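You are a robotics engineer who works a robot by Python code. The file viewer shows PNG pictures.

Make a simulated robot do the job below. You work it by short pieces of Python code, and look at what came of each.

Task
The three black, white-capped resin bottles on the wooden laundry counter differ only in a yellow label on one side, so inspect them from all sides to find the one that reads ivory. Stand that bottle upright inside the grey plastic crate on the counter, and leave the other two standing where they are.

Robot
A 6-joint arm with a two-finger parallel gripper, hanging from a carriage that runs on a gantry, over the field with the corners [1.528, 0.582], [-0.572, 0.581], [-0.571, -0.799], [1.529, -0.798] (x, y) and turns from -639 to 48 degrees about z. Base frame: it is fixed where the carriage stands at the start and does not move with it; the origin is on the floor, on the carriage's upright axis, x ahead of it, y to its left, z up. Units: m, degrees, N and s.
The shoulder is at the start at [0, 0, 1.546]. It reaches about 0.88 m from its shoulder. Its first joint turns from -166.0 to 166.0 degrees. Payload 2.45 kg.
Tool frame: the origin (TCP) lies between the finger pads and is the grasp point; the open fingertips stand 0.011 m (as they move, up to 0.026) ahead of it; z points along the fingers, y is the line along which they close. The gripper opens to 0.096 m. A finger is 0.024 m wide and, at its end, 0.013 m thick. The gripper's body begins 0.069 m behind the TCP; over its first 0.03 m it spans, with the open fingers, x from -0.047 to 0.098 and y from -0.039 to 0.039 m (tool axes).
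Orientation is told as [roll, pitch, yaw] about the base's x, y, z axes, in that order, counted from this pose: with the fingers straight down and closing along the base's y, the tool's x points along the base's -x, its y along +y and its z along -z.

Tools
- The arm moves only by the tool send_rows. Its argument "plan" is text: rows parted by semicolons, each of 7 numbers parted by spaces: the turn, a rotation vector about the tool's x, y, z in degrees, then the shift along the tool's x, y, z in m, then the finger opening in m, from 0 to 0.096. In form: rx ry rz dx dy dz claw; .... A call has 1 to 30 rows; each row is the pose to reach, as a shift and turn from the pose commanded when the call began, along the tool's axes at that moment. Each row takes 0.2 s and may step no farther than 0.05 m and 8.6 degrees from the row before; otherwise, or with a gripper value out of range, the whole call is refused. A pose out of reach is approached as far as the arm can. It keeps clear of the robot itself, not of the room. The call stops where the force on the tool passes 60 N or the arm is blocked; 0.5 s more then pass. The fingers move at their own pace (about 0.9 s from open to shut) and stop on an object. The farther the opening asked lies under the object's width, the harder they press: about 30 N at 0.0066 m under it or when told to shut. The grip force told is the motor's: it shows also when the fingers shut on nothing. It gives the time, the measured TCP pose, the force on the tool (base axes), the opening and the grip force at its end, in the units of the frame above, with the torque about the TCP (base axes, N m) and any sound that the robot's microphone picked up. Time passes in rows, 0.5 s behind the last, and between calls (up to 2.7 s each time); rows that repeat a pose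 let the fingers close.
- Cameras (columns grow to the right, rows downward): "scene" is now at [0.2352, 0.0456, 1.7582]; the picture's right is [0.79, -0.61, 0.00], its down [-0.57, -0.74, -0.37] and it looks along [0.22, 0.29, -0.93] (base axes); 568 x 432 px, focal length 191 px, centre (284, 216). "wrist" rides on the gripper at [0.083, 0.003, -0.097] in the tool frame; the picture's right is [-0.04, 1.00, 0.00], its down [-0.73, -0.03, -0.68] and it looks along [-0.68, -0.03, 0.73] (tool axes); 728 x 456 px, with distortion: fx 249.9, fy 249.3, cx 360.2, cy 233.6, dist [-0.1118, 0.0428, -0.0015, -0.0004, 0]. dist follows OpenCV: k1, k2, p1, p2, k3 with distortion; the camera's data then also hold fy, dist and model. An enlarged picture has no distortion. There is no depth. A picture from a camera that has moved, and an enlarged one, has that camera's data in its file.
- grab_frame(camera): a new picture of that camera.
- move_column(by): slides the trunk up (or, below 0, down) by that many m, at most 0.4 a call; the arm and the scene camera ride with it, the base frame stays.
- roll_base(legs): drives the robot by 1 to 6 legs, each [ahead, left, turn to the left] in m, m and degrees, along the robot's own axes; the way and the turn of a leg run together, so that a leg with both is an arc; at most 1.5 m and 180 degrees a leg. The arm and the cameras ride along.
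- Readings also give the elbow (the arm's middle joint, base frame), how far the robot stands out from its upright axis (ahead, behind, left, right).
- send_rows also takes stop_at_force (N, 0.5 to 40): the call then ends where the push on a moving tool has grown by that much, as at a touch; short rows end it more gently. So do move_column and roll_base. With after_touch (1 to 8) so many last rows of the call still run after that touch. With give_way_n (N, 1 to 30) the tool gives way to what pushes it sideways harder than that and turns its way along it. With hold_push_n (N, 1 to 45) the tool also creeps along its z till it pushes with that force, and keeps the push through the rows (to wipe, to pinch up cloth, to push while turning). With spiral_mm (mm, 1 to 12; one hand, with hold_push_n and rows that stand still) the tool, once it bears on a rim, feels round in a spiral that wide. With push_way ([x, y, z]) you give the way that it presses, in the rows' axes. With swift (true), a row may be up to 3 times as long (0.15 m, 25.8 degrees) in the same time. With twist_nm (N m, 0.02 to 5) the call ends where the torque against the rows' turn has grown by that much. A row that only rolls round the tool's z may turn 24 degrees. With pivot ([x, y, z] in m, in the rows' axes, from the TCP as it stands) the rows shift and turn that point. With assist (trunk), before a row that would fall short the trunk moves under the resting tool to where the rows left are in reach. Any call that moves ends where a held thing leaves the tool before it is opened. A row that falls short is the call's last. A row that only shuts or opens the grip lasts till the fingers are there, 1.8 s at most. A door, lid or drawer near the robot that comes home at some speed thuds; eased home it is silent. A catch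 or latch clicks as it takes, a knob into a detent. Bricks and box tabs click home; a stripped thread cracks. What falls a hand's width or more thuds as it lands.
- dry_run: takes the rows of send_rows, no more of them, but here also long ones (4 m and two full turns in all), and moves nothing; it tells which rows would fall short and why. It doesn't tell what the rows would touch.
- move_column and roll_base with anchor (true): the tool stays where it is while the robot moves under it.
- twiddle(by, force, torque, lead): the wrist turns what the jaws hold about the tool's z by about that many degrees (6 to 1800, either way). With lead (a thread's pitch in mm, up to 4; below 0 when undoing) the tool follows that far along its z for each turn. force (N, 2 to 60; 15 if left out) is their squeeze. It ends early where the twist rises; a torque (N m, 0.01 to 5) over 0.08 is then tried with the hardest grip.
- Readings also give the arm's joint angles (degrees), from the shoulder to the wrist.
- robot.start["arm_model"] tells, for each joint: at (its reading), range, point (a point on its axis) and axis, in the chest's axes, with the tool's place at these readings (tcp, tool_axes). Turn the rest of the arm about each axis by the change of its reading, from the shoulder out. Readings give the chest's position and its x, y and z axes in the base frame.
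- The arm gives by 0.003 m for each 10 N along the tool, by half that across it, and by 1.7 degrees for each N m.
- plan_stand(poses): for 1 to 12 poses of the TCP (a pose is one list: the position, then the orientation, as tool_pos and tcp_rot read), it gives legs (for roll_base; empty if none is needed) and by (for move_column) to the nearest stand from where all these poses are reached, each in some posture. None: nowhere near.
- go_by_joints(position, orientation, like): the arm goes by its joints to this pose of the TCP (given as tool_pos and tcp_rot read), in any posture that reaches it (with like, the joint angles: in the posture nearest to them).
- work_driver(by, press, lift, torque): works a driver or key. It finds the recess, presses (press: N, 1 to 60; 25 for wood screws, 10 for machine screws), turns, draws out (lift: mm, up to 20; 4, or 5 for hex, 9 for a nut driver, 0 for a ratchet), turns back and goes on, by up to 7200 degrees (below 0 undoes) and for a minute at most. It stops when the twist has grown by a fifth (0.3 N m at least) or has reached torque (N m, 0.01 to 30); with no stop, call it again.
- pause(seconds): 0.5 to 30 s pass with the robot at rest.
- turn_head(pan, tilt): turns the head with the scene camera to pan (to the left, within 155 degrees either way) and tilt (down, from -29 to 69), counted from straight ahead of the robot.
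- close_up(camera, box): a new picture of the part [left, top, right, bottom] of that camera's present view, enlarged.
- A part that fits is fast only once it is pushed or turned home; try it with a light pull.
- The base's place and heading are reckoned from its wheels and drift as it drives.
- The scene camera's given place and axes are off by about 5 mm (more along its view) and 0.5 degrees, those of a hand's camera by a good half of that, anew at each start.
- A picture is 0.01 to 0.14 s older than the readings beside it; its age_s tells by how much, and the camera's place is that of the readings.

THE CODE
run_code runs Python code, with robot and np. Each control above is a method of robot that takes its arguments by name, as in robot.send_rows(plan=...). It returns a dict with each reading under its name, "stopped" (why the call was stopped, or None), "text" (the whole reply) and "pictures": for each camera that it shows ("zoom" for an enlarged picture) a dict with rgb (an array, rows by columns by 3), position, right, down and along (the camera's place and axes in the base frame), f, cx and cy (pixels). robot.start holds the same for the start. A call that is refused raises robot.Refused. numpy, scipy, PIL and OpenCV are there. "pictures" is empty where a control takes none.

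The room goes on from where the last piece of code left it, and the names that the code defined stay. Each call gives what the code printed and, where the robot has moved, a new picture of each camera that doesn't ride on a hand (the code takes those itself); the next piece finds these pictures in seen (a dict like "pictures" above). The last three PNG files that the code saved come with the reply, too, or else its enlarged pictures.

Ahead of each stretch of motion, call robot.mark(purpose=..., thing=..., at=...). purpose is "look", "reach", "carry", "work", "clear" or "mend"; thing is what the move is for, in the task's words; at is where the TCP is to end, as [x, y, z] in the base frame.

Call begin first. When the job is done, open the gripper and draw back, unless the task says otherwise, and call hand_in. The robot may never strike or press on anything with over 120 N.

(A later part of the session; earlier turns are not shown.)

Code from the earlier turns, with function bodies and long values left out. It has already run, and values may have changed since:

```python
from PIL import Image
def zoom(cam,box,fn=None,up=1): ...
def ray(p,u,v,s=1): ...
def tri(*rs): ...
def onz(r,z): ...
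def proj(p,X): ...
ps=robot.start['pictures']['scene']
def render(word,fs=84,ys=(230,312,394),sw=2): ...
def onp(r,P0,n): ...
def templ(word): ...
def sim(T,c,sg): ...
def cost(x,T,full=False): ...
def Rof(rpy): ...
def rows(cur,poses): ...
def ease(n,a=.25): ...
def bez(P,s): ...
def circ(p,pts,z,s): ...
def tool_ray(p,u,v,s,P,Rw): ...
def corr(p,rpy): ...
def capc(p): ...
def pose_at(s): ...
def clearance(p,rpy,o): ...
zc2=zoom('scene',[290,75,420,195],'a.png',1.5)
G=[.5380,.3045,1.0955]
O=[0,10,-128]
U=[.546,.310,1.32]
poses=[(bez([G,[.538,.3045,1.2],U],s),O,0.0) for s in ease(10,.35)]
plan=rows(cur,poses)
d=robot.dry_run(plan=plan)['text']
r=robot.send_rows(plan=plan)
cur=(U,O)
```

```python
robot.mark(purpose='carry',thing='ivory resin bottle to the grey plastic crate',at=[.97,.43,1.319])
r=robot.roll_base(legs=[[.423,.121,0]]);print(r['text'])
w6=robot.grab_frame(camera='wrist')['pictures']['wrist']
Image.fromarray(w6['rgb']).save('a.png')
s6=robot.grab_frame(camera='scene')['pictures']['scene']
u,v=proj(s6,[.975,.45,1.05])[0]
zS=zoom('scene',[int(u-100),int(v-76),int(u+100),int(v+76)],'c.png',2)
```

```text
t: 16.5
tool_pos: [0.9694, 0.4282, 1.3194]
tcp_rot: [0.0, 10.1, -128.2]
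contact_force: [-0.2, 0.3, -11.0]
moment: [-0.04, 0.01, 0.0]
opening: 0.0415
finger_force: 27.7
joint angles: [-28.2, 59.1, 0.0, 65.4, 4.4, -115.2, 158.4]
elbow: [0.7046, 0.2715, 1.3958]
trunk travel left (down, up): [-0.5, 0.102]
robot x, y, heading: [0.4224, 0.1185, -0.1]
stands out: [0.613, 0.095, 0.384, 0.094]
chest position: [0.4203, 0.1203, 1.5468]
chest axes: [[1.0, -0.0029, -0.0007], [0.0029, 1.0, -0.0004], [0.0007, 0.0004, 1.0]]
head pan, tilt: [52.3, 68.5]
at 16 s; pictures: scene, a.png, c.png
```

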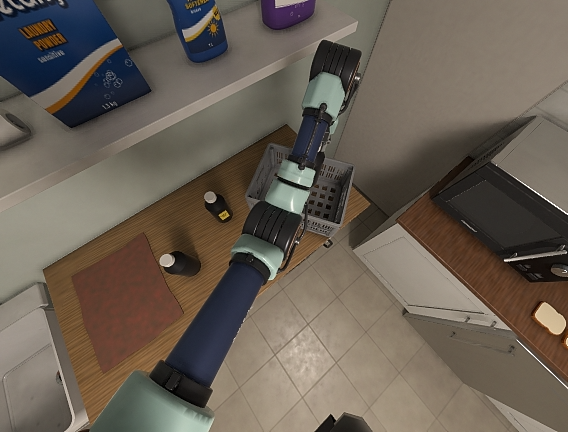

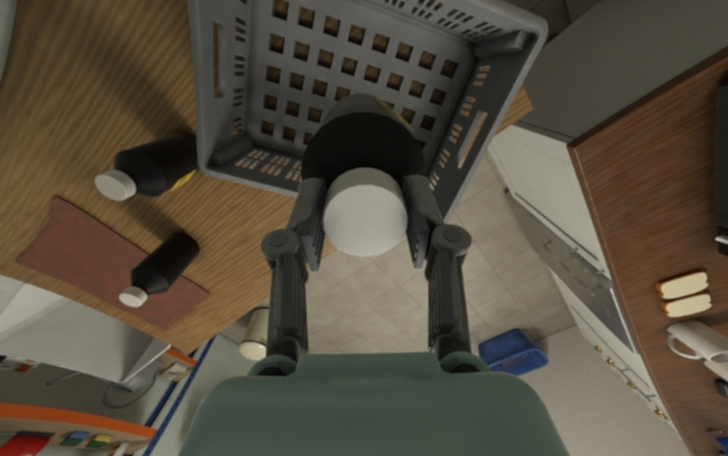

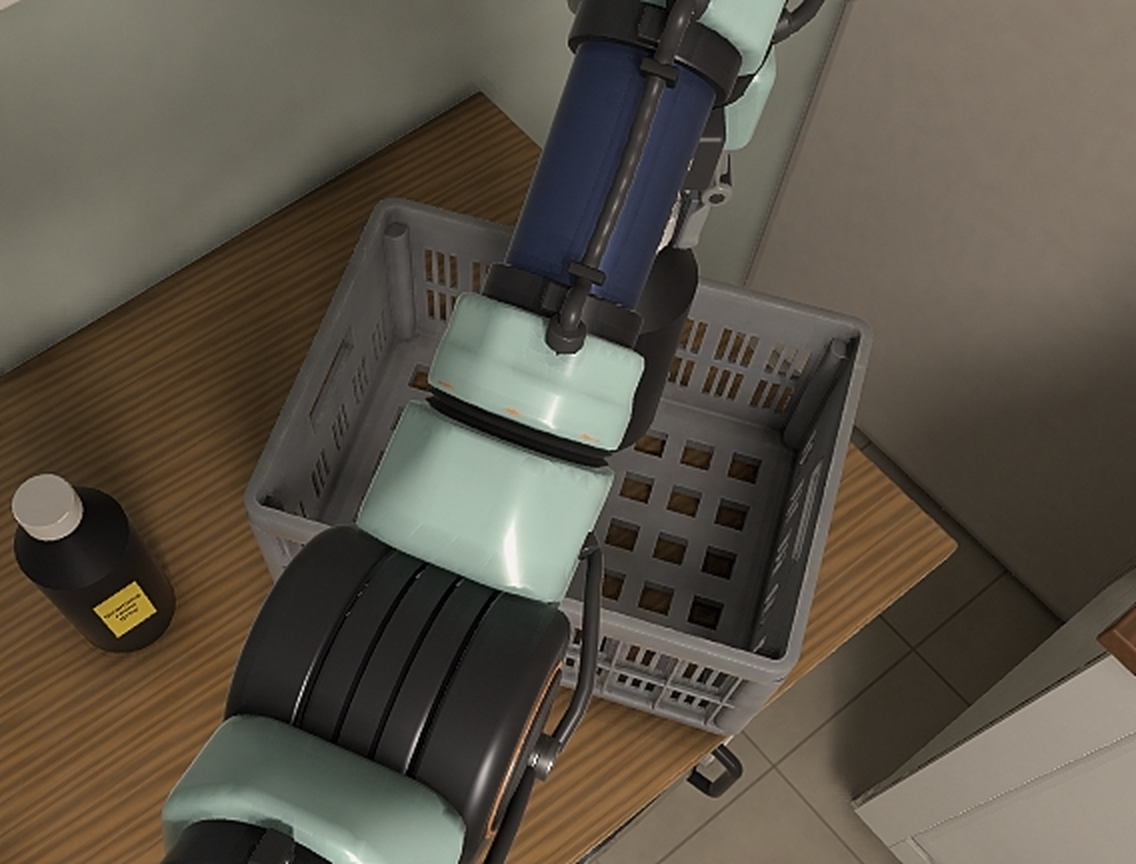

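```python
for a,b in [((158,303),(244,503)),((241,77),(380,197)),((660,168),(873,321)),((622,415),(792,673))]:
    print('rim',tri(ray(zc2,*a,1.5),ray(zS,*b,2)))
# hole corners on the crate floor (far row, right end; upper-left corner)
w6c=corr(w6,r['tcp_rot'])
print('floor',tri(ray(zc2,514,315,1.5),ray(zS,733,452,2)),tri(ray(zc2,537,321,1.5),ray(zS,760,460,2)))
print('floor w',tri(ray(w6c,450,69),ray(zS,744,468,2),ray(zc2,523,327,1.5)))
print('counter',tri(ray(zc2,268,48,1.5),ray(zS,481,92,2)),tri(ray(zc2,703,389,1.5),ray(zS,957,546,2)))
print(onz(ray(w6c,198,168),1.07),onz(ray(w6c,548,22),1.07))
```

```text
rim (array([0.7519, 0.549 , 1.056 ]), [0.001, 0.001])
rim (array([0.9877, 0.7054, 1.0707]), [0.0009, 0.0009])
rim (array([1.2131, 0.3781, 1.0706]), [0.0001, 0.0001])
rim (array([0.9685, 0.2122, 1.0685]), [0.0004, 0.0004])
floor (array([1.138 , 0.4033, 0.9196]), [0.0006, 0.0006]) (array([1.1513, 0.383 , 0.9193]), [0.0007, 0.0007])
floor w (array([1.1375, 0.3885, 0.9142]), [0.002, 0.002, 0.0011])
counter (array([1.2364, 0.8883, 0.899 ]), [0.0014, 0.0014]) (array([1.2357, 0.2211, 0.9045]), [0.0013, 0.0013])
[0.747  0.5518 1.07  ] [1.2057 0.3851 1.07  ]
at 16 s; pictures: none, as the robot has not moved
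```

```python
cur=([.9688,.4280,1.3203],[0,10,-128.1]);O=cur[1]
D=[.967,.427,1.129]
poses=[(bez([cur[0],D],s),O,0.0) for s in ease(9,.35)]
plan=rows(cur,poses)
d=robot.dry_run(plan=rows(cur,poses+[([.967,.427,1.10],O,0)]))['text'];print(d)
assert 'every row' in d
robot.mark(purpose='carry',thing='ivory resin bottle into the grey plastic crate',at=[.967,.427,1.111])
r=robot.send_rows(plan=plan);print(r['tool_pos'],r['contact_force'],r['stopped'])
cur=(D,O)
if r['stopped'] is None and r['contact_force'][2]<-8:
    r=robot.send_rows(plan=rows(cur,[([.967,.427,z],O,0.0) for z in (1.124,1.120,1.117,1.114,1.111,1.108,1.105,1.102,1.099)]),stop_at_force=8)
print(r['text'])
w7=robot.grab_frame(camera='wrist')['pictures']['wrist']
Image.fromarray(w7['rgb']).save('a.png')
zG=zoom('wrist',[250,130,480,290],'b.png',1.5)
```

```text
every row is in reach
[0.9672, 0.4298, 1.1278] [0.2, -0.4, -11.6] None
t: 21.4
tool_pos: [0.9672, 0.4287, 1.1104]
tcp_rot: [0.1, 10.0, -128.2]
contact_force: [0.3, -0.6, -9.1]
moment: [-0.09, 0.0, -0.02]
opening: 0.0415
finger_force: 27.7
joint angles: [-28.3, 47.5, 0.0, 48.3, 3.8, -86.7, 156.4]
elbow: [0.6734, 0.2558, 1.335]
joints allow a turn about the tool's z of: [10.0, -320.0]
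trunk travel left (down, up): [-0.5, 0.102]
robot x, y, heading: [0.4228, 0.1186, -0.1]
stands out: [0.611, 0.097, 0.384, 0.094]
chest position: [0.4215, 0.1206, 1.5465]
chest axes: [[1.0, -0.003, -0.0005], [0.003, 1.0, -0.0003], [0.0005, 0.0003, 1.0]]
head pan, tilt: [52.3, 68.5]
stopped in row 8: the force on the tool changed by as much as was asked; the commanded pose now lies on the row's line, as far along as the tool got
at 21 s; pictures: scene, a.png, b.png
```

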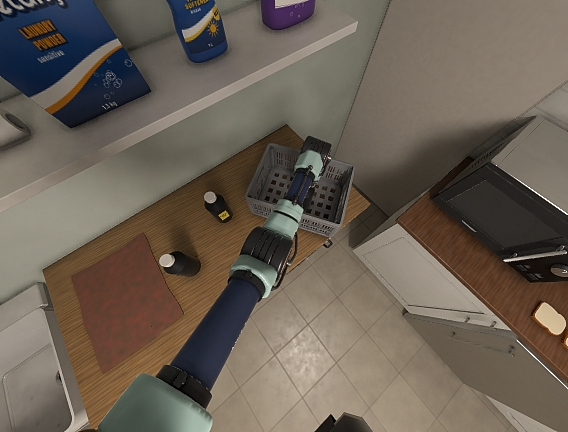

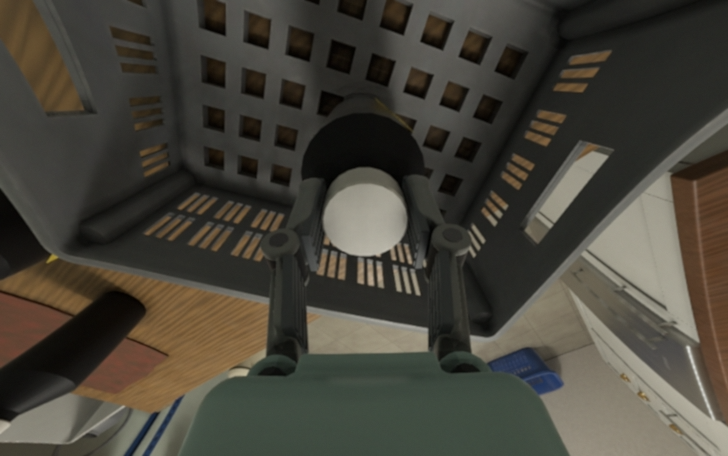

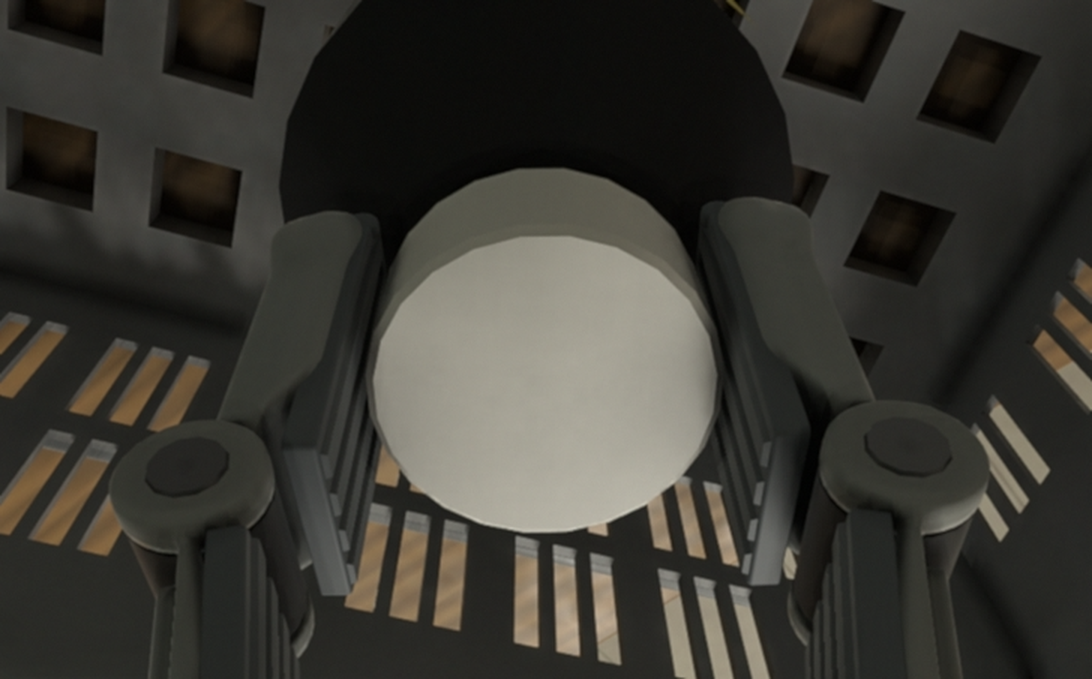

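```python
cur=([.9672,.4285,1.1108],O)
S=[.9672,.4285,1.108];E=[.945,.400,1.24]
poses=[(S,O,0.0),(S,O,0.0),(S,O,.075)]+[(bez([S,[.9672,.4285,1.18],[.9672,.4285,1.2],E],s),O,.075+.015*s) for s in ease(7,.35)]
plan=rows(cur,poses)
d=robot.dry_run(plan=plan)['text'];print(d)
assert 'every row' in d
robot.mark(purpose='clear',thing='ivory resin bottle',at=E)
r=robot.send_rows(plan=plan);print(r['text'])
cur=(E,O)
w8=robot.grab_frame(camera='wrist')['pictures']['wrist']
Image.fromarray(w8['rgb']).save('a.png')
zG=zoom('wrist',[270,50,470,190],'b.png',1.5)
zS=zoom('scene',[150,130,370,297],'c.png',2)
```

```text
every row is in reach
t: 24.7
tool_pos: [0.9446, 0.3995, 1.2372]
tcp_rot: [0.0, 10.0, -128.4]
contact_force: [-0.2, -0.5, -0.1]
moment: [0.0, -0.01, -0.01]
opening: 0.0902
finger_force: 0.0
joint angles: [-26.7, 46.1, 0.0, 75.7, 4.6, -112.7, 156.9]
elbow: [0.672, 0.246, 1.3281]
joints allow a turn about the tool's z of: [10.0, -320.0]
trunk travel left (down, up): [-0.5, 0.102]
robot x, y, heading: [0.4228, 0.1186, -0.1]
stands out: [0.588, 0.097, 0.354, 0.094]
chest position: [0.4218, 0.1208, 1.5466]
chest axes: [[1.0, -0.0029, -0.0001], [0.0029, 1.0, -0.0001], [0.0001, 0.0001, 1.0]]
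head pan, tilt: [52.3, 68.5]
at 25 s; pictures: scene, a.png, b.png, c.png
```

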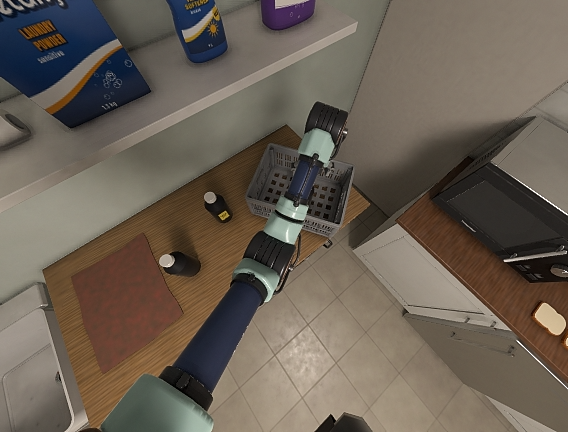

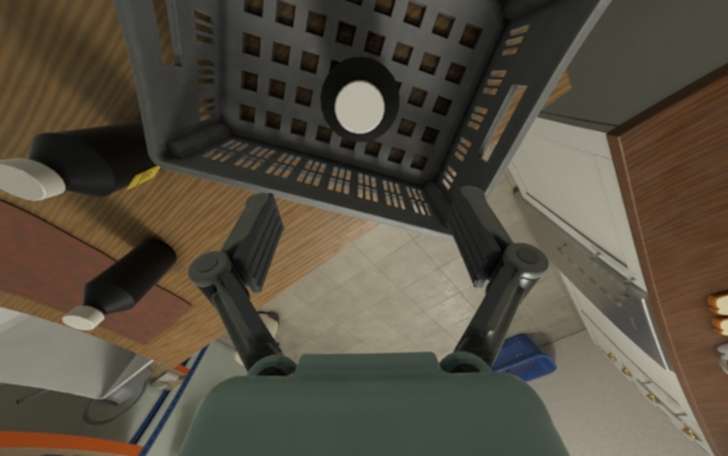

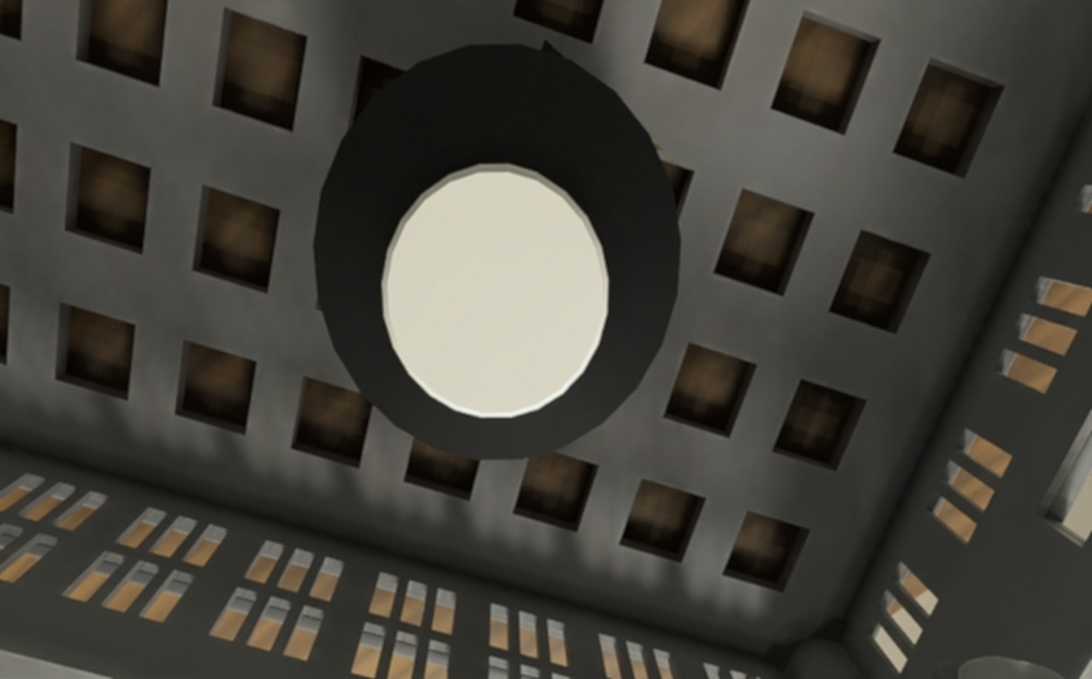

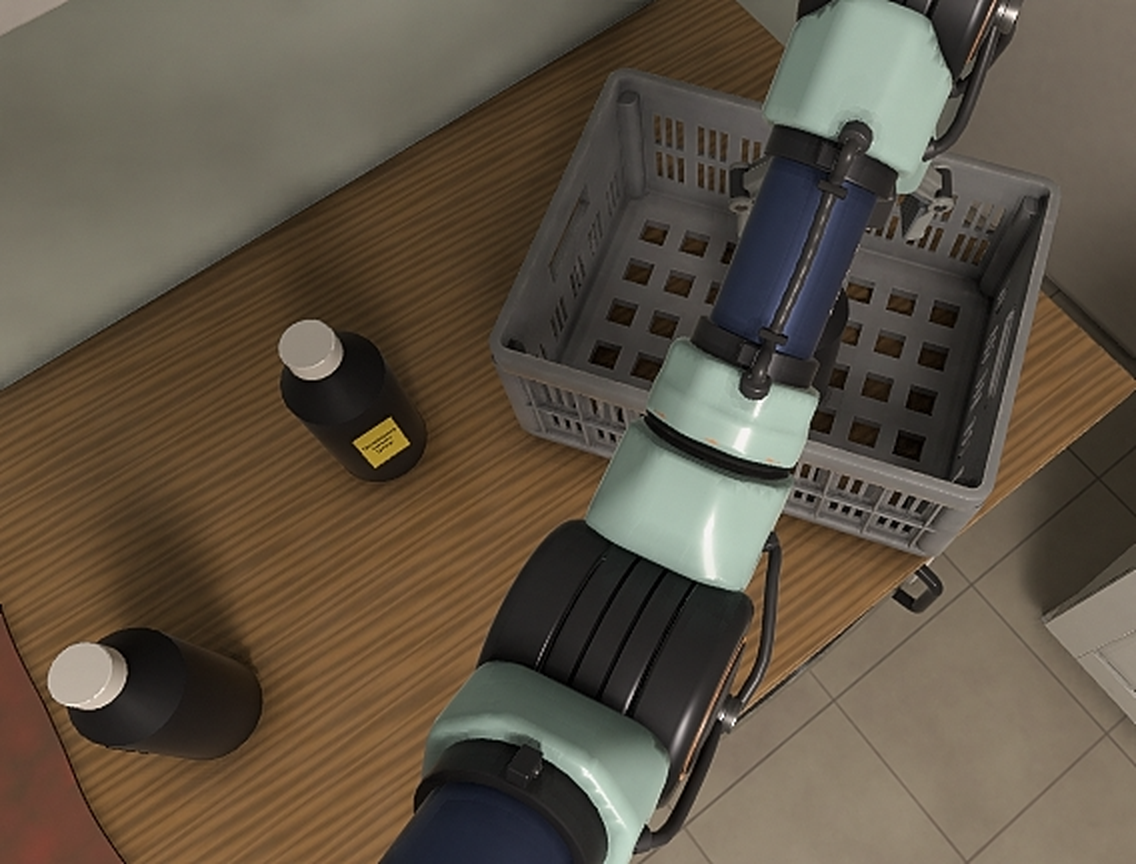

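```python
q=corr(zG,r['tcp_rot'])
print('cap',circ(q,[(382,290),(415,200),(496,163),(575,200),(609,290),(575,385),(494,418),(415,383)],1.111,1.5))
print('shoulder',circ(q,[(314,245),(352,122),(500,43),(640,120),(681,240),(640,385),(500,459),(355,385)],1.054,1.5))
print('others',onz(ray(zS,309,344,2),1.098),onz(ray(zS,81,674,2),1.098))
```

```text
cap [0.9671 0.4323 0.021 ]
shoulder [0.9673 0.4327 0.0415]
others [0.6401 0.6112 1.098 ] [0.3997 0.4899 1.098 ]
at 25 s; pictures: none, as the robot has not moved
```

Request:
hand_in()

```text
Handed in.
```

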